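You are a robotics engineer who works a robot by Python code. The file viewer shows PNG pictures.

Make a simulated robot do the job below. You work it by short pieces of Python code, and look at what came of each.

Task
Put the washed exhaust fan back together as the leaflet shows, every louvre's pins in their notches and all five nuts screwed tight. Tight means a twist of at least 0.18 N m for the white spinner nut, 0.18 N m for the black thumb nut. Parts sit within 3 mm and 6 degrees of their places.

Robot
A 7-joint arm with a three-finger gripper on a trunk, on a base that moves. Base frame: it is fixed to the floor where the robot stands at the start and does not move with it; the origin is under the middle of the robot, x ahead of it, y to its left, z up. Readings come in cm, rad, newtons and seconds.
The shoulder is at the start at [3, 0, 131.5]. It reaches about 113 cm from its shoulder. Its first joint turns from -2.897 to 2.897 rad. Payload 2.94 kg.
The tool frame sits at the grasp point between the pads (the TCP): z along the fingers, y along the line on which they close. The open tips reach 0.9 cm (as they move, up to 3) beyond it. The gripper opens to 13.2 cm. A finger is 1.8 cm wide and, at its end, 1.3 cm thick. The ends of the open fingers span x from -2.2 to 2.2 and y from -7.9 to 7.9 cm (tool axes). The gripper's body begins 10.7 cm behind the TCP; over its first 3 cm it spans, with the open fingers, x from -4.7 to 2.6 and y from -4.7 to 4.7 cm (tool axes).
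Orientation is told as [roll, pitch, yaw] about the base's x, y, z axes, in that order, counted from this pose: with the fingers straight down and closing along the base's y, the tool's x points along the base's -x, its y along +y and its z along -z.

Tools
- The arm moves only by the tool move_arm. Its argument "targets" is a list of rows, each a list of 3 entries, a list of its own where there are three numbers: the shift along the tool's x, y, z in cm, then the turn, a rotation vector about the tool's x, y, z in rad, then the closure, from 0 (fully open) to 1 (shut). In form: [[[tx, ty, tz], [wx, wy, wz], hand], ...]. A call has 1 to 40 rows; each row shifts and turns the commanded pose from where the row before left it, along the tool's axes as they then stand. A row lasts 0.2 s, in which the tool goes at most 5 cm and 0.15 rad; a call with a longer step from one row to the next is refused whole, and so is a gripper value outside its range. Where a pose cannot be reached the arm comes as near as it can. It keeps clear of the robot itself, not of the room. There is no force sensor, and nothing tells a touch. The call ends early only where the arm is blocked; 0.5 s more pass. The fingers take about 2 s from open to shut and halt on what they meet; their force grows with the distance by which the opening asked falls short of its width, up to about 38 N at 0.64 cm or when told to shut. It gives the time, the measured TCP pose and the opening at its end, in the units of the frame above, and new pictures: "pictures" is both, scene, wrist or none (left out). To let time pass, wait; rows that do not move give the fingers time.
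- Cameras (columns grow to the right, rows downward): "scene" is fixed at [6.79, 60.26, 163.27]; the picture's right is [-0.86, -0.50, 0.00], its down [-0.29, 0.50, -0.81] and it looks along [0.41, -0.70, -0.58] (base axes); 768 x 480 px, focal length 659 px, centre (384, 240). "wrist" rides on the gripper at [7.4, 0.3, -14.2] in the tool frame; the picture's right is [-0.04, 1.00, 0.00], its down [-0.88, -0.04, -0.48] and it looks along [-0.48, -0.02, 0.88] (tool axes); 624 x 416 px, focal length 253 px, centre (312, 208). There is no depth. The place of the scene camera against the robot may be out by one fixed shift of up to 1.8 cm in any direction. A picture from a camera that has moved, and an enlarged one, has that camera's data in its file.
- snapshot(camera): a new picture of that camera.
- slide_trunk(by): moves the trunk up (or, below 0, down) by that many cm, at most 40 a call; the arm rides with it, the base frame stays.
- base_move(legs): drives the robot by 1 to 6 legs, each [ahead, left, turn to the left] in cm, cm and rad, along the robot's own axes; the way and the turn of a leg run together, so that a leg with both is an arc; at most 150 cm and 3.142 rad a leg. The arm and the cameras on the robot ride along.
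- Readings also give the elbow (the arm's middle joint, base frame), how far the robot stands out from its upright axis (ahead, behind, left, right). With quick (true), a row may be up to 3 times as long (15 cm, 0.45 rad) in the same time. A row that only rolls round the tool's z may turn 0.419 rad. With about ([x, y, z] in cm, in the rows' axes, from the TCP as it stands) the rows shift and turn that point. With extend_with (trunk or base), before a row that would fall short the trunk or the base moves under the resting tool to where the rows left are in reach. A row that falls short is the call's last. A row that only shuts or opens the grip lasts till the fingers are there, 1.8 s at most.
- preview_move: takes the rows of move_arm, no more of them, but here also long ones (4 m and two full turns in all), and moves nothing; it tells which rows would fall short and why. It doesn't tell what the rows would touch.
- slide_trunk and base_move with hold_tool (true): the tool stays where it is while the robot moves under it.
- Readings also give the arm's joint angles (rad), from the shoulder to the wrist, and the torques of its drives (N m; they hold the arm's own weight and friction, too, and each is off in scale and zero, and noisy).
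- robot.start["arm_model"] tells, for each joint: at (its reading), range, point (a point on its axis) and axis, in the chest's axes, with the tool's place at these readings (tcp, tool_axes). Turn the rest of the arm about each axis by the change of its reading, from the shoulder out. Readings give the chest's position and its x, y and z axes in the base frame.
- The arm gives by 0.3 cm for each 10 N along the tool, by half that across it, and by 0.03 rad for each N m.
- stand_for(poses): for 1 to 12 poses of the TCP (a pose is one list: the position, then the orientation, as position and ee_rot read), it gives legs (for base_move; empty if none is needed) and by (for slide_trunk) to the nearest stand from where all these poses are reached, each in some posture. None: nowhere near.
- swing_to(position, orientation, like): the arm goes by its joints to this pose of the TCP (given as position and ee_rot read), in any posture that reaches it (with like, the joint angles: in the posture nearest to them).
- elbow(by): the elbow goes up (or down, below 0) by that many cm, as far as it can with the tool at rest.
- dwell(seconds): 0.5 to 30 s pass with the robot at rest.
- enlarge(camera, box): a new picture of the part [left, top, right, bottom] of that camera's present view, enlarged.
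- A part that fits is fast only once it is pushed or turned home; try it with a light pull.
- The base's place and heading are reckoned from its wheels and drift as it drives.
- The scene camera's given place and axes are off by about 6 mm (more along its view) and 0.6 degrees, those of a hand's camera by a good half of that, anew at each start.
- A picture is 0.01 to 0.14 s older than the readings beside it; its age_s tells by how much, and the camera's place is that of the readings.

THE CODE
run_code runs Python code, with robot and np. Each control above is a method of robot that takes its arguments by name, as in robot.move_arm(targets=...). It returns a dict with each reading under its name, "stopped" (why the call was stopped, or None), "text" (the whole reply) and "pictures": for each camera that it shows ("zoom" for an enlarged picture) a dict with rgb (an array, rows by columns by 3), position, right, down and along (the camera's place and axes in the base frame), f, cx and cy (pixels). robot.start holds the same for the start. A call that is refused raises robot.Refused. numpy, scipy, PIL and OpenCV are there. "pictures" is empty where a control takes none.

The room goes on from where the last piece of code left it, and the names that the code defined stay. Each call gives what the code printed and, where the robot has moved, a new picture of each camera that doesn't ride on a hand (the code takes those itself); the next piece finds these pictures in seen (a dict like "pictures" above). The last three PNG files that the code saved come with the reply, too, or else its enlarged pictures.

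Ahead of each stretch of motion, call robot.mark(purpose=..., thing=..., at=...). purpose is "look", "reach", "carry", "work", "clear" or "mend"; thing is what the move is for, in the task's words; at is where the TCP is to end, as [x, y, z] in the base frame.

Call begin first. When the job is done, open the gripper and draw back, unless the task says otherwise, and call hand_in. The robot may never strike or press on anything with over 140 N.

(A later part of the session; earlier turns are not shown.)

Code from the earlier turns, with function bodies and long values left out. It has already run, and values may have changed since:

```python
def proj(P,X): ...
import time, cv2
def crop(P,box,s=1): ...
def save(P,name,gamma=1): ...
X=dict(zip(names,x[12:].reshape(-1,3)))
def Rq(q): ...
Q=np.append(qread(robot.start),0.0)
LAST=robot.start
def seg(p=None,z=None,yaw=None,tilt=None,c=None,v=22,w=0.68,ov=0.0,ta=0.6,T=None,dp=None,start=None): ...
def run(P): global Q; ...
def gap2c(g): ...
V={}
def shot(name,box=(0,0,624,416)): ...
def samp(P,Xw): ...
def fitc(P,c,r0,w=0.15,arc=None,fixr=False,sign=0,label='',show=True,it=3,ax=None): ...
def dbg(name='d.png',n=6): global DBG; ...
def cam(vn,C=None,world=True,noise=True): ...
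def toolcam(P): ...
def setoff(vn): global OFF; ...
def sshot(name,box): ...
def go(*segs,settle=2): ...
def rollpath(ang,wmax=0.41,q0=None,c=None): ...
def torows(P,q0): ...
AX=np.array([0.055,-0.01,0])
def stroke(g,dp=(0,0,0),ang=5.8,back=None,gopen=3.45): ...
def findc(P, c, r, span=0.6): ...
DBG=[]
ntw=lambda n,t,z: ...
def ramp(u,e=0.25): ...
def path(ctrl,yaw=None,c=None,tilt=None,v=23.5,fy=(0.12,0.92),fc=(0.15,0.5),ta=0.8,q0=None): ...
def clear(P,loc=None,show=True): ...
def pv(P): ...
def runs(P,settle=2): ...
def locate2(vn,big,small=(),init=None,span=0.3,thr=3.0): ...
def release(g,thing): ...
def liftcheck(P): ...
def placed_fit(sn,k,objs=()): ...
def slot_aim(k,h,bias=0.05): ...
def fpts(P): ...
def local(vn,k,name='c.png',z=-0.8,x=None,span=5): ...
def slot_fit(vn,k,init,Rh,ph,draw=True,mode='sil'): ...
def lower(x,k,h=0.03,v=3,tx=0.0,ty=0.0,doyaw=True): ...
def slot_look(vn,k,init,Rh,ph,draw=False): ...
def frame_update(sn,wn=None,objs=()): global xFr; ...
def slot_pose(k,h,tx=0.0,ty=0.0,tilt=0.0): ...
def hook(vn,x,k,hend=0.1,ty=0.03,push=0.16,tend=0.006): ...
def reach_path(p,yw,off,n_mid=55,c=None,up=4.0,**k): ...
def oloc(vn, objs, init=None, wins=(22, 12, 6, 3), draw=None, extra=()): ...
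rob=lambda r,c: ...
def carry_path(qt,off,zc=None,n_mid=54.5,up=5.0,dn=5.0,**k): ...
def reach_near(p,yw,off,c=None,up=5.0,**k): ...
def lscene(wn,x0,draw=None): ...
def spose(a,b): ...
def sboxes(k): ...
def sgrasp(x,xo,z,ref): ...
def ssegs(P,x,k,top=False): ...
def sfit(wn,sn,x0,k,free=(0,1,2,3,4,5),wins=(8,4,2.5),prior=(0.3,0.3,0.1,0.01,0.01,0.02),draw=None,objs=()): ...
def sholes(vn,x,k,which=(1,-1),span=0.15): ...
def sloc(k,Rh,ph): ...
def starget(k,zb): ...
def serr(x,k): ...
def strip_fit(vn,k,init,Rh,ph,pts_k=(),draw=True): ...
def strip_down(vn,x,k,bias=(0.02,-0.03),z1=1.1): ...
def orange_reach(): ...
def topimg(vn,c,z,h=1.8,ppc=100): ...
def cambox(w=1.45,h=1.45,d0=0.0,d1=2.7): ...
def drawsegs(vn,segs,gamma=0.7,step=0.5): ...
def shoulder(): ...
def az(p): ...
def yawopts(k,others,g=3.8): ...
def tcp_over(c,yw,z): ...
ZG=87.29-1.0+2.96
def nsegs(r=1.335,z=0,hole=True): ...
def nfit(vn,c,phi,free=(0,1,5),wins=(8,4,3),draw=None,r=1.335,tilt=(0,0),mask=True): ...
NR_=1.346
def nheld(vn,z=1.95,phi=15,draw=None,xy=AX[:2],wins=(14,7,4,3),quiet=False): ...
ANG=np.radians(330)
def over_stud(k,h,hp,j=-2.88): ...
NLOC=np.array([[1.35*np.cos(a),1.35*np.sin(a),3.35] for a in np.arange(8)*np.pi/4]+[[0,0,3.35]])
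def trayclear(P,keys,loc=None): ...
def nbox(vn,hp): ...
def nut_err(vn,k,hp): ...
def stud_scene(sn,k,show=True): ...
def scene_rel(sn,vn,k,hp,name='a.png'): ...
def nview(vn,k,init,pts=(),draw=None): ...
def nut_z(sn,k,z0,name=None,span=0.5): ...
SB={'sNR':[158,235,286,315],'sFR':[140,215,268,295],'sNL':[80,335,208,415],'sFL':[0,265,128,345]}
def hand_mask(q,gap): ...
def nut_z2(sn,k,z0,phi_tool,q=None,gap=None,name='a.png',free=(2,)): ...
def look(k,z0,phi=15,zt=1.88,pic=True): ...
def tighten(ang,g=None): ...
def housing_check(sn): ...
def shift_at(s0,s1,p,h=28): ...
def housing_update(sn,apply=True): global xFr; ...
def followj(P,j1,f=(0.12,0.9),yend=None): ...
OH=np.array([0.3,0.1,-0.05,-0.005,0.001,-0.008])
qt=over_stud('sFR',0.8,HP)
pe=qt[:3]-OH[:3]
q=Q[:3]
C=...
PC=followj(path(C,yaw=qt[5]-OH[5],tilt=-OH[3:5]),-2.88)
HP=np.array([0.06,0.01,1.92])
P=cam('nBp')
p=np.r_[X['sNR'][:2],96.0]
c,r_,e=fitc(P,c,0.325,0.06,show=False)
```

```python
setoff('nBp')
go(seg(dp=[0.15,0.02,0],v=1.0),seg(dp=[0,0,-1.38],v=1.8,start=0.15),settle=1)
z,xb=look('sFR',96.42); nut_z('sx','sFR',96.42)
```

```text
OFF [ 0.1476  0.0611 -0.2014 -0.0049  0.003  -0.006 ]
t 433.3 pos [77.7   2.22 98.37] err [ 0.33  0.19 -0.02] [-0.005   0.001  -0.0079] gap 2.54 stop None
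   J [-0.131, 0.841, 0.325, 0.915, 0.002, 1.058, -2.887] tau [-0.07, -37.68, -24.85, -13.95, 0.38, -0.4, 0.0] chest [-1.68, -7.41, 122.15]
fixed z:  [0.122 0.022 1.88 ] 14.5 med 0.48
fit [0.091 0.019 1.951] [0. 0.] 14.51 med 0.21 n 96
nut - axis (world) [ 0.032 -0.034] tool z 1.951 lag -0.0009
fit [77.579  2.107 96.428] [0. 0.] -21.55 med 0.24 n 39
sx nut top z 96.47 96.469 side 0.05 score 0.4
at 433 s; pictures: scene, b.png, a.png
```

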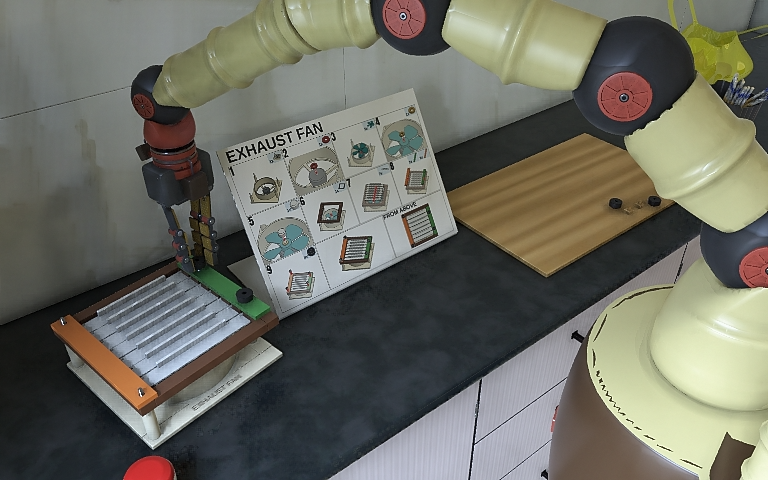

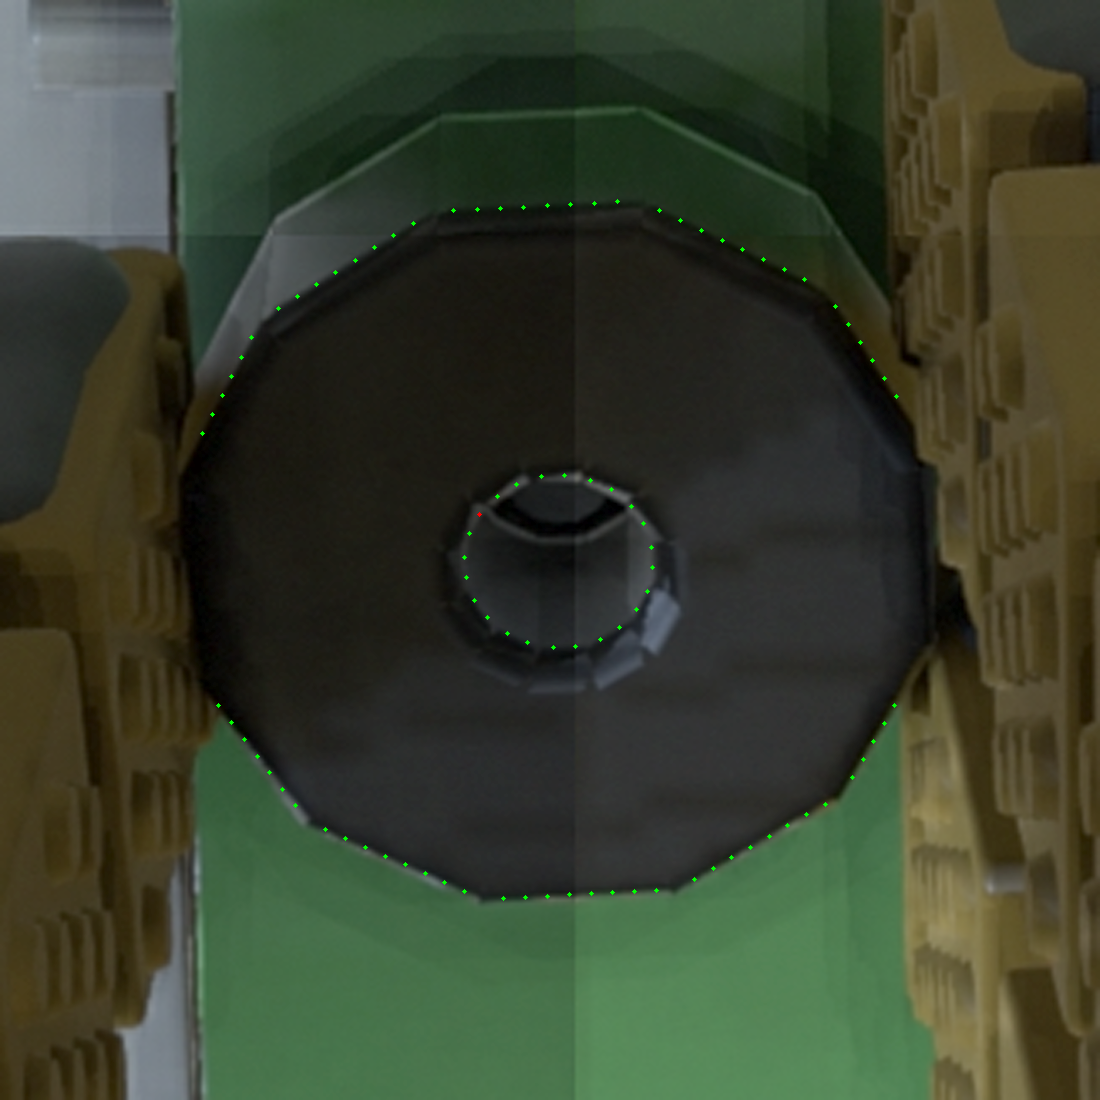

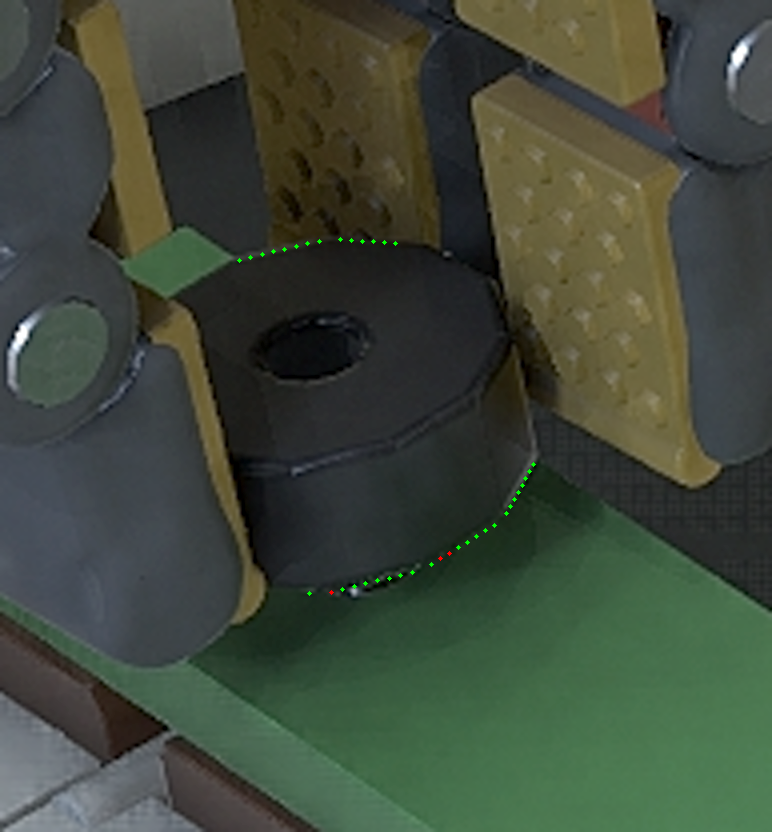

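```python
def rolldp(ang,dp,f=0.3):
    P=rollpath(ang,0.415); u=np.clip(np.arange(1,len(P)+1)/len(P)/f,0,1); P[:,:3]+=u[:,None]*np.array(dp); return P
P=rollpath(ANG,0.415); clear(P,show=False)
robot.mark(purpose='work',thing='black thumb nut',at=[float(v) for v in np.r_[X['sFR'][:2],97.9]])
q=Q.copy(); q[:3]+=[0.05,-0.04,-0.06]
run(np.vstack([q[None],rollpath(ANG,0.415,q0=q)])); z,xb=look('sFR',96.35)
```

```text
16 rows; leaflet 1.59 studs {'sFL': 18.31, 'sNL': 23.47, 'sFR': 0.0, 'sNR': 8.55}
t 437.1 pos [77.68  2.21 98.33] err [ 0.26  0.22 -0.  ] [-0.0043  0.0045 -0.0053] gap 2.54 stop None
   J [-0.129, 0.85, 0.316, 0.915, 0.003, 1.059, 2.868] tau [3.25, -37.45, -25.23, -14.54, -0.35, -1.41, -0.11] chest [-1.73, -7.25, 122.24]
fixed z:  [0.14  0.025 1.88 ] 14.2 med 0.26
fit [0.116 0.023 1.937] [0. 0.] 14.02 med 0.24 n 96
nut - axis (world) [ 0.069 -0.007] tool z 1.937 lag 0.0017
fit [77.579  2.107 96.347] [0. 0.] 8.95 med 0.23 n 22
at 437 s; pictures: scene, b.png, a.png
```

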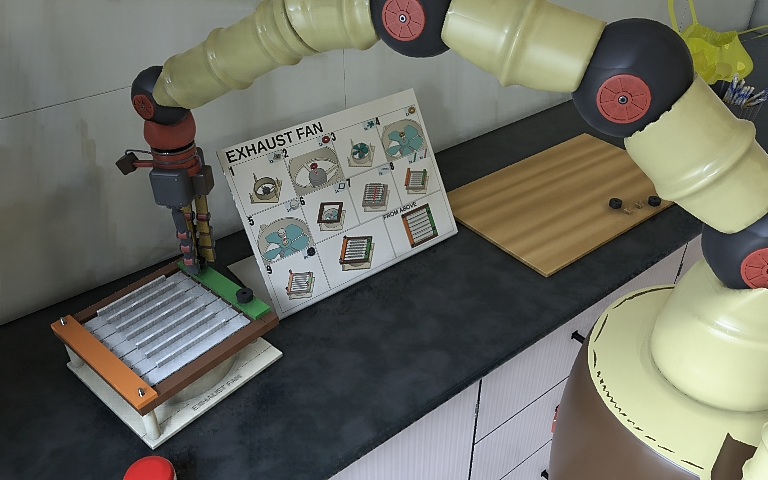

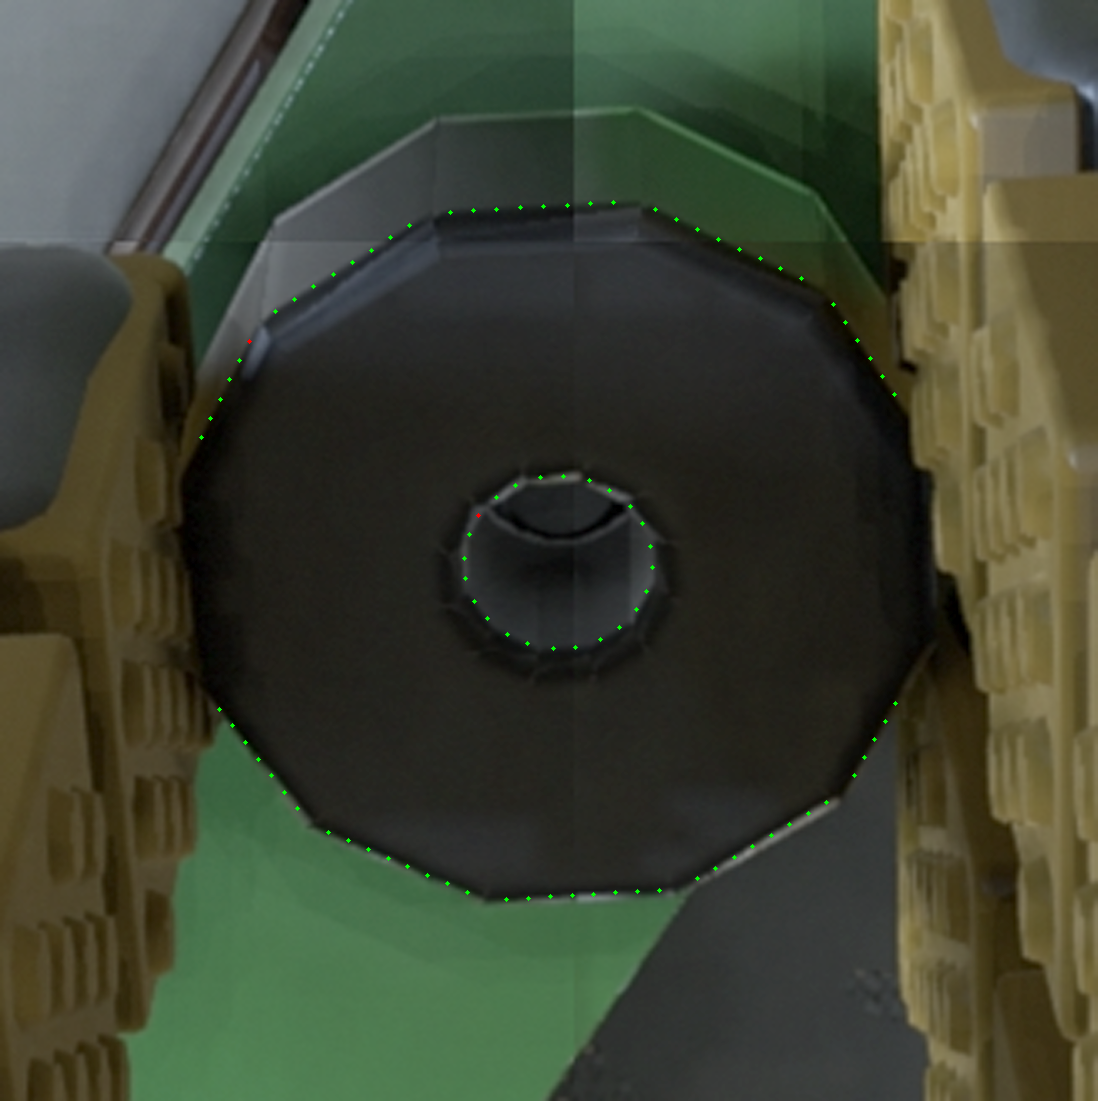

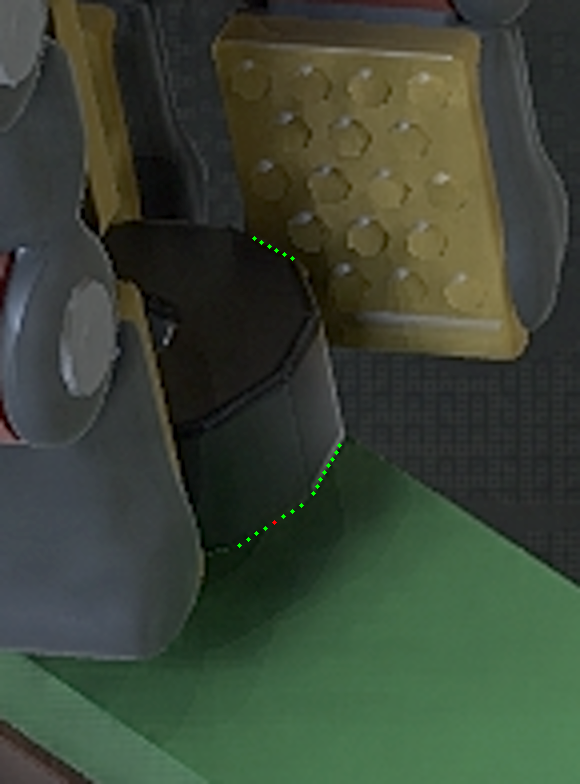

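```python
stroke(2.38,dp=(0.13,0.01,0.0),ang=ANG,back=ANG,gopen=3.4); z,xb=look('sFR',96.26,phi=12,pic=False)
```

```text
t 445.8 pos [77.76  2.19 98.14] err [ 0.21  0.19 -0.19] [-0.0073  0.0066 -0.0163] gap 2.54 stop None
   J [-0.131, 0.855, 0.309, 0.916, 0.0, 1.059, 2.88] tau [1.32, -41.31, -27.96, -15.76, 0.0, -1.03, -0.12] chest [-1.7, -7.26, 122.26]
fixed z:  [ 0.017 -0.017  1.88 ] 6.4 med 0.24
fit [ 0.022 -0.016  1.869] [0. 0.] 6.35 med 0.25 n 94
nut - axis (world) [-0.033 -0.007] tool z 1.869 lag -0.0083
fit [77.579  2.107 96.263] [0. 0.] 16.62 med 0.27 n 29
at 446 s; pictures: scene, a.png
```

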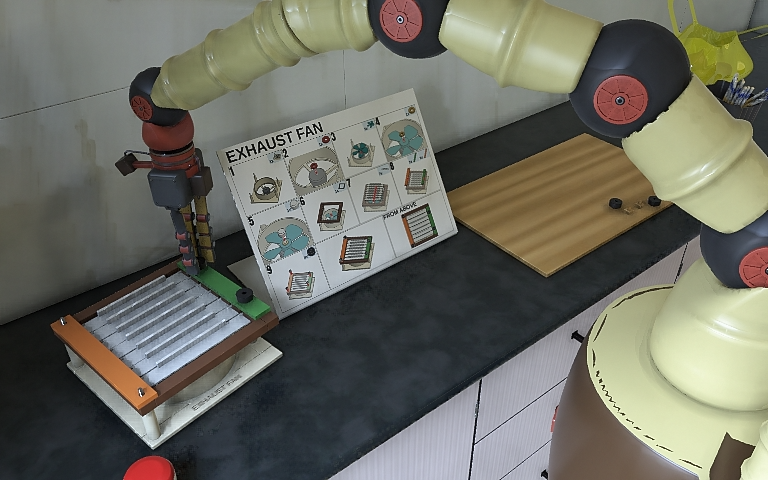

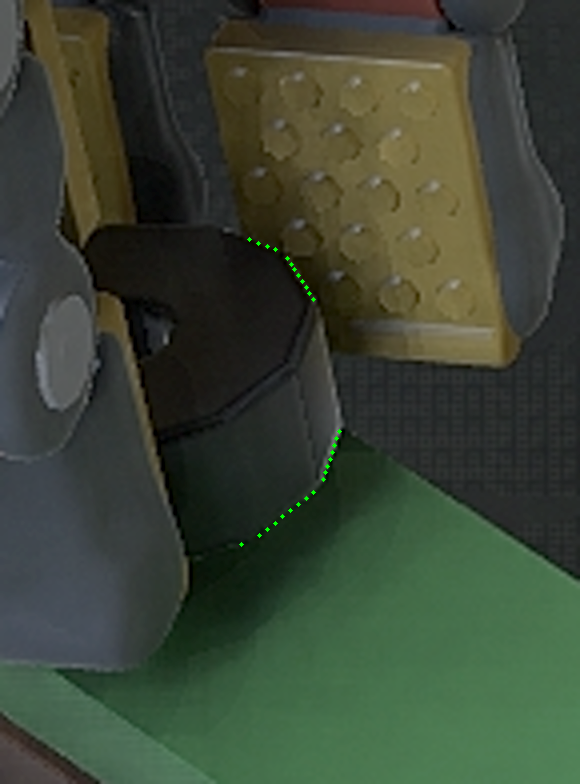

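```python
stroke(2.38,dp=(0.03,0.0,-0.08),ang=ANG,back=ANG+0.05,gopen=3.4); z,xb=look('sFR',96.17,phi=None,pic=False)
sshot('s13',[30,235,286,420]); housing_update('s13')
```

```text
t 454.8 pos [77.82  2.32 98.04] err [ 0.24  0.32 -0.21] [-0.0053  0.0086 -0.0103] gap 2.54 stop None
   J [-0.131, 0.86, 0.302, 0.916, 0.003, 1.063, 2.826] tau [1.79, -41.01, -27.13, -14.9, -0.33, -0.53, -0.07] chest [-1.65, -7.25, 122.26]
fixed z:  [-0.062  0.012  1.88 ] 26.2 med 0.25
fit [-0.056  0.012  1.866] [0. 0.] -3.93 med 0.25 n 93
nut - axis (world) [-0.09  -0.068] tool z 1.866 lag -0.0043
fit [77.579  2.107 96.185] [0. 0.] 29.76 med 0.26 n 20
housing shift [-0.0398 -0.0303 -0.0016] n 13 res 0.004
{'sNR': [-0.054, -0.018], 'sFR': [-0.058, -0.037], 'sNL': [-0.02, -0.017], 'sFL': [-0.026, -0.05]}
at 455 s; pictures: scene, a.png
```

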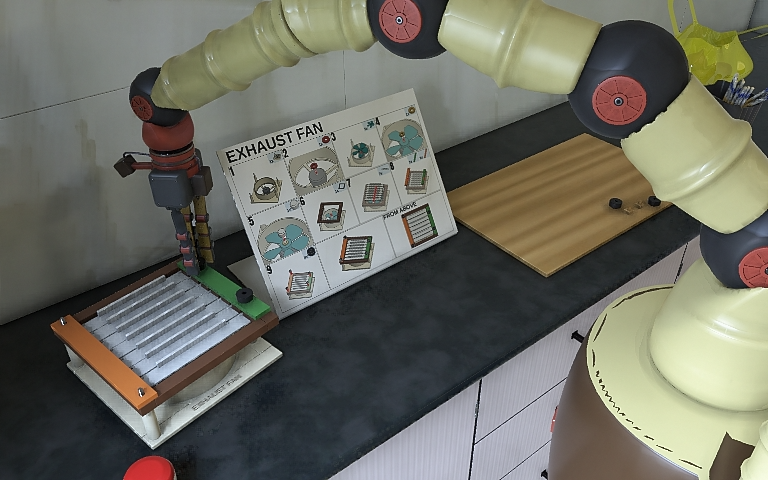

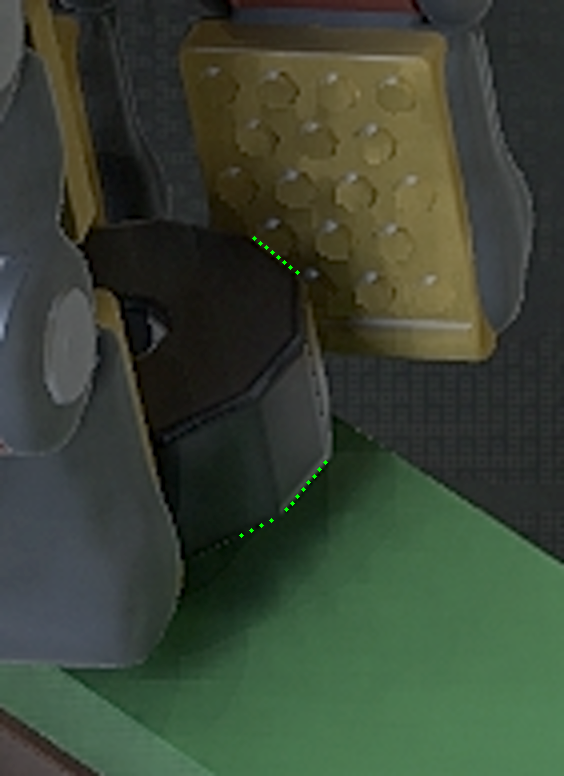

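```python
stroke(2.35,dp=(-0.03,-0.03,-0.08),ang=np.radians(325),back=np.radians(319),gopen=3.4); z,xb=look('sFR',96.09,phi=None,pic=False)
```

```text
t 463.5 pos [77.87  2.23 97.9 ] err [ 0.32  0.26 -0.27] [-0.0038  0.0067 -0.0106] gap 2.54 stop None
   J [-0.131, 0.86, 0.302, 0.918, 0.003, 1.059, 2.927] tau [2.8, -41.46, -28.04, -16.1, -0.45, -0.82, 0.02] chest [-1.56, -7.3, 122.17]
fixed z:  [-0.027 -0.007  1.88 ] 8.4 med 0.25
fit [-0.014 -0.006  1.85 ] [0. 0.] 8.41 med 0.22 n 94
nut - axis (world) [-0.064 -0.027] tool z 1.85 lag -0.0005
fit [77.589  2.109 96.142] [0. 0.] 11.42 med 0.25 n 21
at 463 s; pictures: scene, a.png
```

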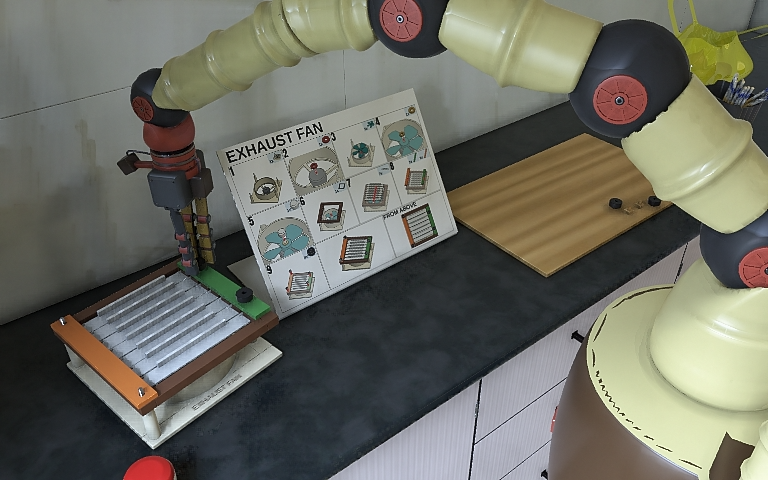

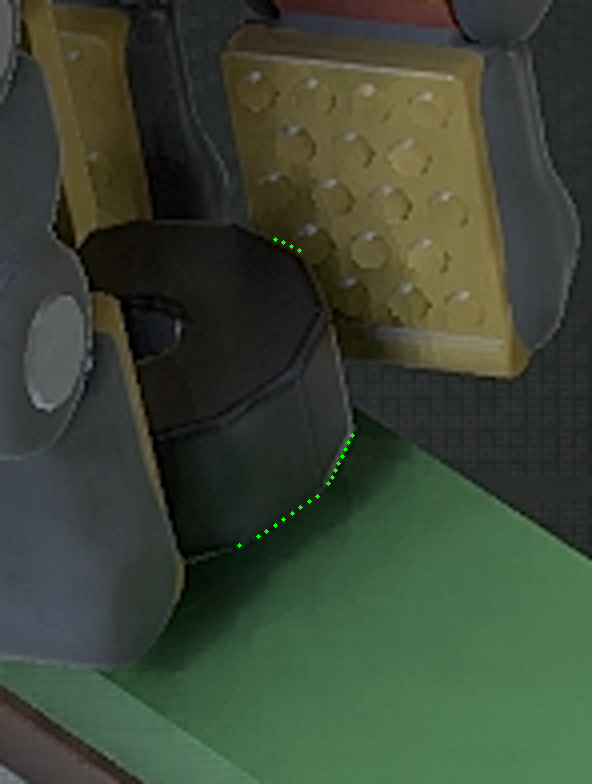

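```python
def tipdepth(vn,xb,name='b.png'):
    P=toolcam(V[vn]); ds=np.arange(0.2,1.0,0.01); an=np.radians(np.arange(115,246,5.)); dr=np.stack([np.cos(an),np.sin(an),0*an],-1)
    G=xb[:3]+ds[:,None]*[0,0,1.]
    sc=(np.log(samp(P,G[:,None]+0.175*dr)+8).mean(2)-np.log(samp(P,G[:,None]+0.225*dr)+8).mean(2)).mean(1); d=ds[sc.argmax()]
    uv=proj(P,xb[:3]); C=crop(P,[uv[0]-50,uv[1]-50,uv[0]+50,uv[1]+50],5); im=(255*(C['rgb']/255.)**0.5).astype(np.uint8)
    for u in proj(C,xb[:3]+[0,0,d]+0.2*dr[::2]): cv2.circle(im,(int(u[0]),int(u[1])),1,(0,255,0),-1)
    save(im,name); print('tip depth',round(d,2),'-> top',round(95.56+d,2),'score',sc.max().round(2)); return d
tipdepth('wx',xb); sshot('s13',[30,235,286,420]); housing_update('s13'); nut_z2('sx','sFR',96.1,np.degrees(xb[5]))
P=cam('wx')
```

```text
tip depth 0.46 -> top 96.02 score 1.09
housing shift [-0.0145 -0.053   0.0005] n 13 res 0.007
{'sNR': [-0.01, -0.057], 'sFR': [-0.009, -0.051], 'sNL': [-0.021, -0.057], 'sFL': [-0.019, -0.047]}
fit [77.639  2.095 96.09 ] [0. 0.] 11.42 med 0.49 n 21
at 463 s; pictures: b.png, a.png
```

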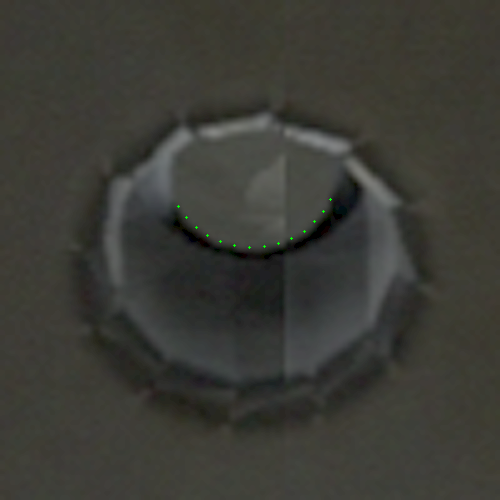

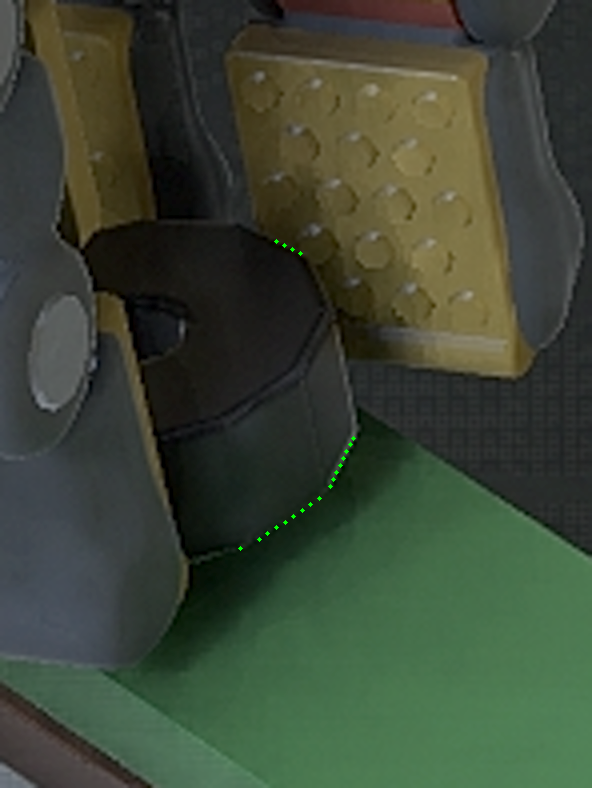

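```python
def look(k,z0,phi=None,zt=1.88,pic=True):
    shot('wx',(208,104,416,277)); sshot('sx',SB[k]); sshot('s13',[30,235,286,420]); housing_update('s13'); xa,xb=nheld('wx',z=zt,phi=phi); R=Rq(Q)
    print('nut - axis (world)',(R@np.r_[xb[:2]-AX[:2],0])[:2].round(3),'tool z',xb[2].round(3),'lag',round(-LAST['joint angles'][0]-Q[5]-LAST['joint angles'][6],4))
    tipdepth('wx',xb); z=nut_z2('sx',k,z0,np.degrees(xb[5])); return z,xb
stroke(2.36,dp=(-0.05,-0.02,-0.03),ang=np.radians(235),back=np.radians(306.5),gopen=3.4); z,xb=look('sFR',96.03)
```

```text
t 471.3 pos [77.7   2.11 97.93] err [ 0.2   0.16 -0.21] [-0.0041  0.006  -0.0105] gap 2.56 stop None
   J [-0.131, 0.862, 0.3, 0.922, 0.002, 1.059, 1.681] tau [0.58, -40.9, -27.87, -16.72, 0.28, -1.84, 0.16] chest [-1.68, -7.43, 122.13]
housing shift [ 0.0157 -0.0562  0.0024] n 12 res 0.004
{'sNR': [0.038, -0.075], 'sFR': [0.043, -0.047], 'sNL': [-0.014, -0.076], 'sFL': [-0.005, -0.027]}
fixed z:  [0.162 0.071 1.88 ] 16.8 med 0.51
fit [0.12  0.066 1.978] [0. 0.] 16.01 med 0.23 n 96
nut - axis (world) [0.075 0.067] tool z 1.978 lag -0.0025
tip depth 0.4 -> top 95.96 score 1.38
fit [77.69   2.099 96.059] [0. 0.] 75.33 med 0.25 n 34
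at 471 s; pictures: scene, b.png, a.png
```

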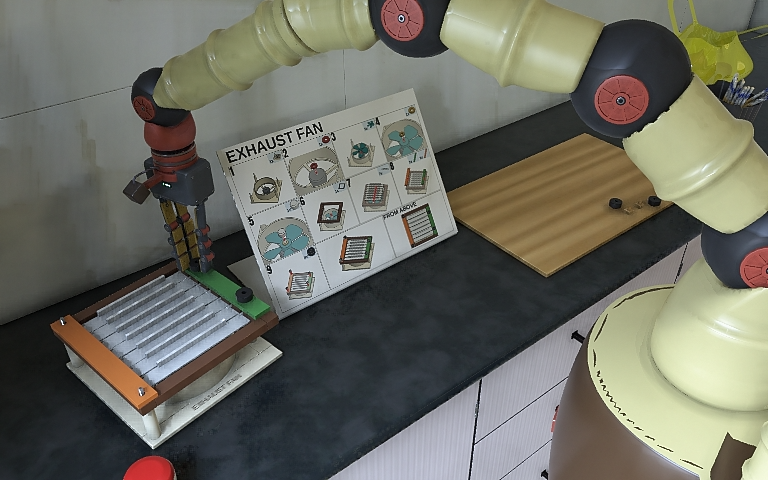

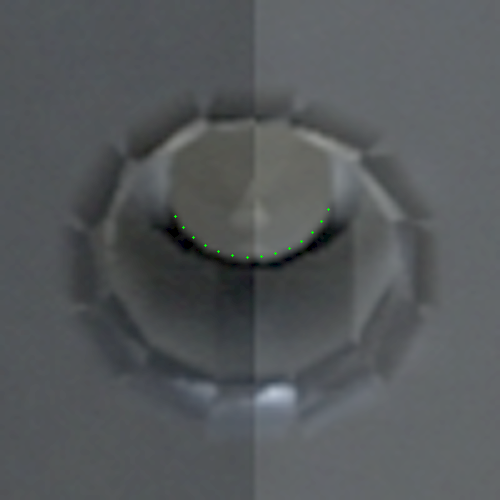

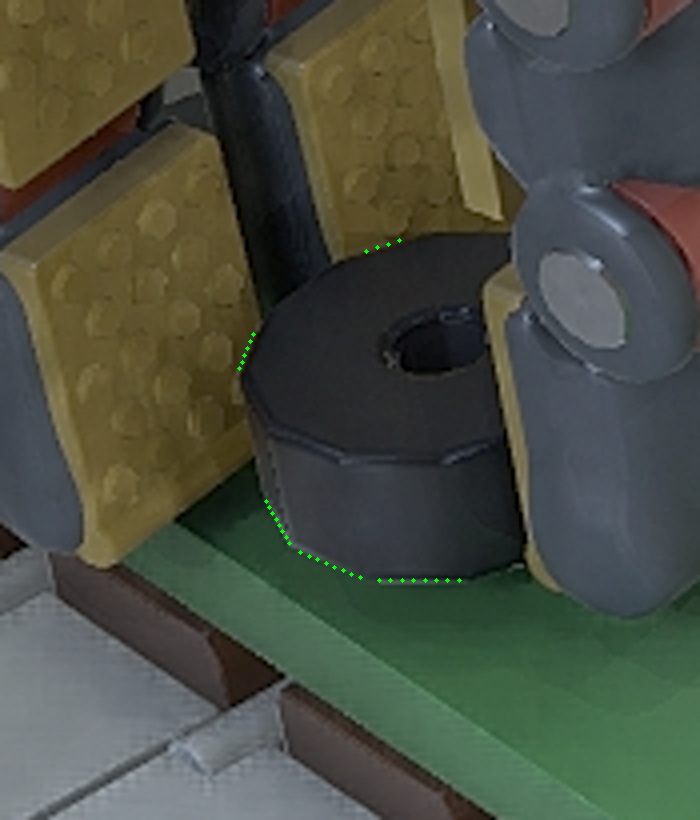

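```python
def tighten(ang,g=None,dp=(0,0,0)):
    q=Q.copy(); L=[]; q[:3]+=dp
    if g is not None: q[6]=gap2c(g); L.append(q[None].copy())
    n=max(1,int(np.ceil(ang/0.07)))
    for i in range(n): q=q.copy(); q[5]-=ang/n; L.append(q[None])
    return run(np.vstack(L))
tighten(0.11,1.85,dp=(-0.12,-0.03,0)); z,xb=look('sFR',96.03)
```

```text
t 472.4 pos [77.7   2.15 97.93] err [ 0.32  0.23 -0.21] [-0.0044  0.008  -0.0015] gap 2.5 stop None
   J [-0.131, 0.859, 0.302, 0.923, 0.003, 1.058, 1.782] tau [2.35, -41.11, -28.26, -16.08, -0.31, -0.81, 0.26] chest [-1.54, -7.36, 122.25]
housing shift [ 0.0158 -0.0562  0.0024] n 12 res 0.004
{'sNR': [0.038, -0.075], 'sFR': [0.043, -0.047], 'sNL': [-0.014, -0.076], 'sFL': [-0.005, -0.027]}
fixed z:  [0.127 0.07  1.88 ] 10.8 med 0.5
fit [0.087 0.064 1.968] [0. 0.] 11.38 med 0.24 n 95
nut - axis (world) [0.076 0.025] tool z 1.968 lag 0.0065
tip depth 0.4 -> top 95.96 score 1.33
fit [77.69   2.099 96.056] [0. 0.] 73.64 med 0.31 n 21
at 472 s; pictures: scene, b.png, a.png
```

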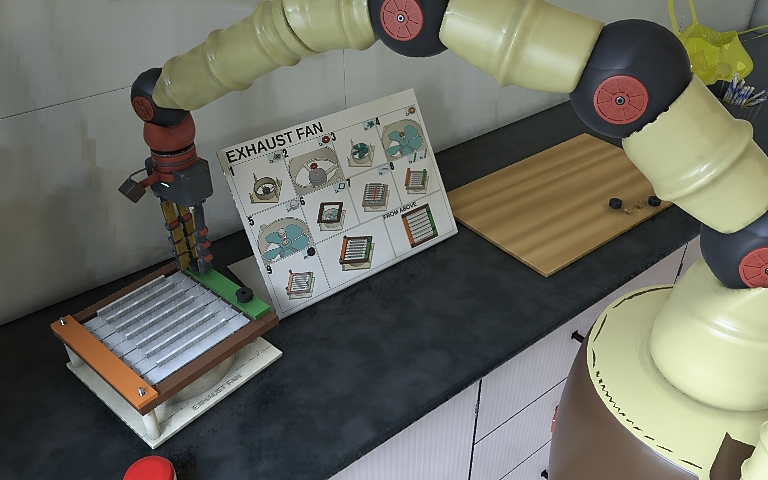

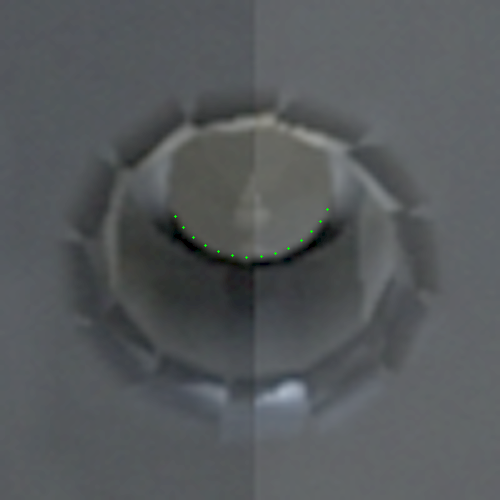

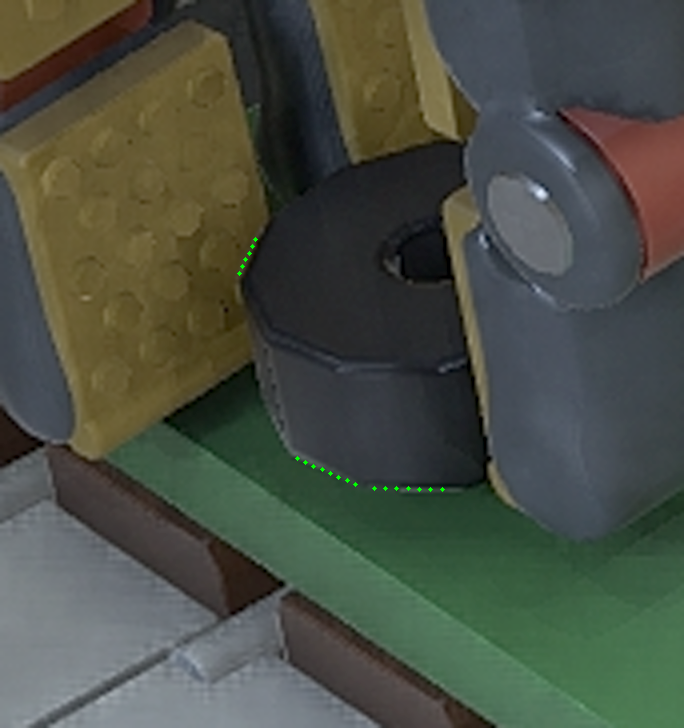

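```python
OT=np.array([-0.2,0.5,0.25,-0.002,0.002,-0.007])
ywC=np.radians(47.7); pC=tcp_over(X['nutC'],ywC,ZG+2.0); pe=pC-OT[:3]
Qs=Q.copy(); Q[6]=gap2c(3.8); q=Q[:3].copy()
def mkC():
    q=Q[:3].copy()
    C=[q+[0,0,2.5],q+[0,0,4.3],ntw(59,30,102.3),ntw(54,10,101.5),ntw(50,-22,99),pe+ntw(0.5,12,4.8),pe+[0,0,4],pe]
    return path(C,yaw=ywC-OT[5],tilt=-OT[3:5],c=gap2c(3.8))
PB=mkC(); clear(PB); liftcheck(PB); print((az(PB[:,:2])-PB[:,5]).round(2)); X['nNR']=np.r_[X['sNR'][:2],96.02]; trayclear(PB,['nNR','nutC','nutD','red','brass']); Q[:]=Qs; pv(PB)
```

```text
27 rows; leaflet 4.51 studs {'sFL': 18.86, 'sNL': 19.79, 'sFR': 0.0, 'sNR': 3.38}
[[71.6, 29.5, 98.4, -95.0], [69.6, 29.6, 101.9, -95.0], [61.2, 27.4, 102.2, -92.1], [56.7, 19.4, 101.9, -78.3], [54.6, 10.4, 101.4, -62.7], [53.1, 1.3, 100.8, -47.1], [51.7, -7.9, 100.1, -31.5], [50.3, -17.0, 99.3, -16.0], [48.6, -26.1, 98.4, -0.4], [46.8, -35.1, 97.4, 15.2], [45.0, -44.2, 96.4, 30.8], [43.6, -53.3, 95.4, 44.9], [43.1, -60.0, 92.6, 48.1], [43.0, -60.4, 91.0, 48.1]]
at + 1.5 lateral 0.03 yaw 0.0
at + 3 lateral 1.35 yaw 0.0
[ 1.78  1.78  1.8   1.82  1.78  1.64  1.46  1.26  1.05  0.84  0.62  0.39  0.16 -0.07 -0.3  -0.53 -0.76 -0.99 -1.21 -1.43 -1.64 -1.84 -2.01 -2.11 -2.14 -2.14
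 -2.14]
nNR 3.07; nutC 0.75; nutD 4.64; red 3.85; brass 1.1; 
every row is in reach
at 472 s; pictures: scene
```

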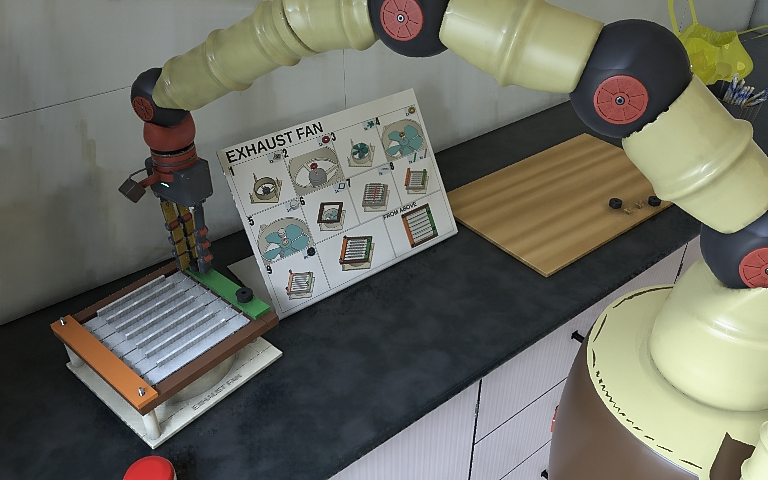

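```python
release(3.8,'black thumb nut')
robot.mark(purpose='reach',thing='black thumb nut',at=[float(v) for v in tcp_over(X['nutC'],ywC,ZG)])
runs(mkC())
shot('nCh'); sshot('s14',[30,235,286,420]); save(V['s14'],'c.png'); housing_update('s14')
DBG.clear(); locate2('nCh',['nutC','nutD'],init='nBh',span=0.6); dbg('b.png')
x=nfit('nCh',X['nutC'],np.radians(2.6),r=NR_); x=nfit('nCh',X['nutC'],np.radians(2.6),free=(0,1,2,5),r=NR_); save(crop(V['nCh'],[1300,700,2500,1900]),'a.png',0.7)
```

```text
t 473.2 pos [77.87  2.17 98.1 ] err [ 0.49  0.25 -0.04] [-0.0019  0.0017 -0.0035] gap 3.8 stop None
   J [-0.129, 0.852, 0.304, 0.929, 0.005, 1.049, 1.78] tau [0.88, -39.08, -25.5, -14.15, 0.03, 0.13, -0.12] chest [-1.48, -7.35, 122.24]
t 479.8 pos [ 18.56 -71.21  91.21] err [0.01 0.57 0.21] [-0.0027  0.0013 -0.0045] gap 3.8 stop None
   J [1.29, 0.607, 0.529, 1.271, 0.0, 0.73, -2.129] tau [1.53, -33.62, -23.38, -11.46, 0.1, 0.18, -0.09] chest [-2.19, -8.04, 122.18]
housing shift [ 0.0163 -0.0551  0.0024] n 13 res 0.005
{'sNR': [0.039, -0.074], 'sFR': [0.044, -0.045], 'sNL': [-0.014, -0.076], 'sFL': [-0.005, -0.025]}
nCh noise [ 0.025  -0.2759 -0.0968 -0.0003  0.0002 -0.0005] res {'nutC': 0.1, 'nutD': 0.2}
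off [ 0.1703  0.4474  0.2166  0.0006  0.0021 -0.0038]
fit [ 18.304 -71.348  87.302] [0. 0.] 2.88 med 0.27 n 120
in tool [0.297 0.296 3.915] flat angle to tool y 0.0
fit [ 18.308 -71.343  87.283] [0. 0.] 2.89 med 0.28 n 120
in tool [0.29  0.296 3.934] flat angle to tool y -0.0
at 480 s; pictures: scene, c.png, b.png, a.png
```

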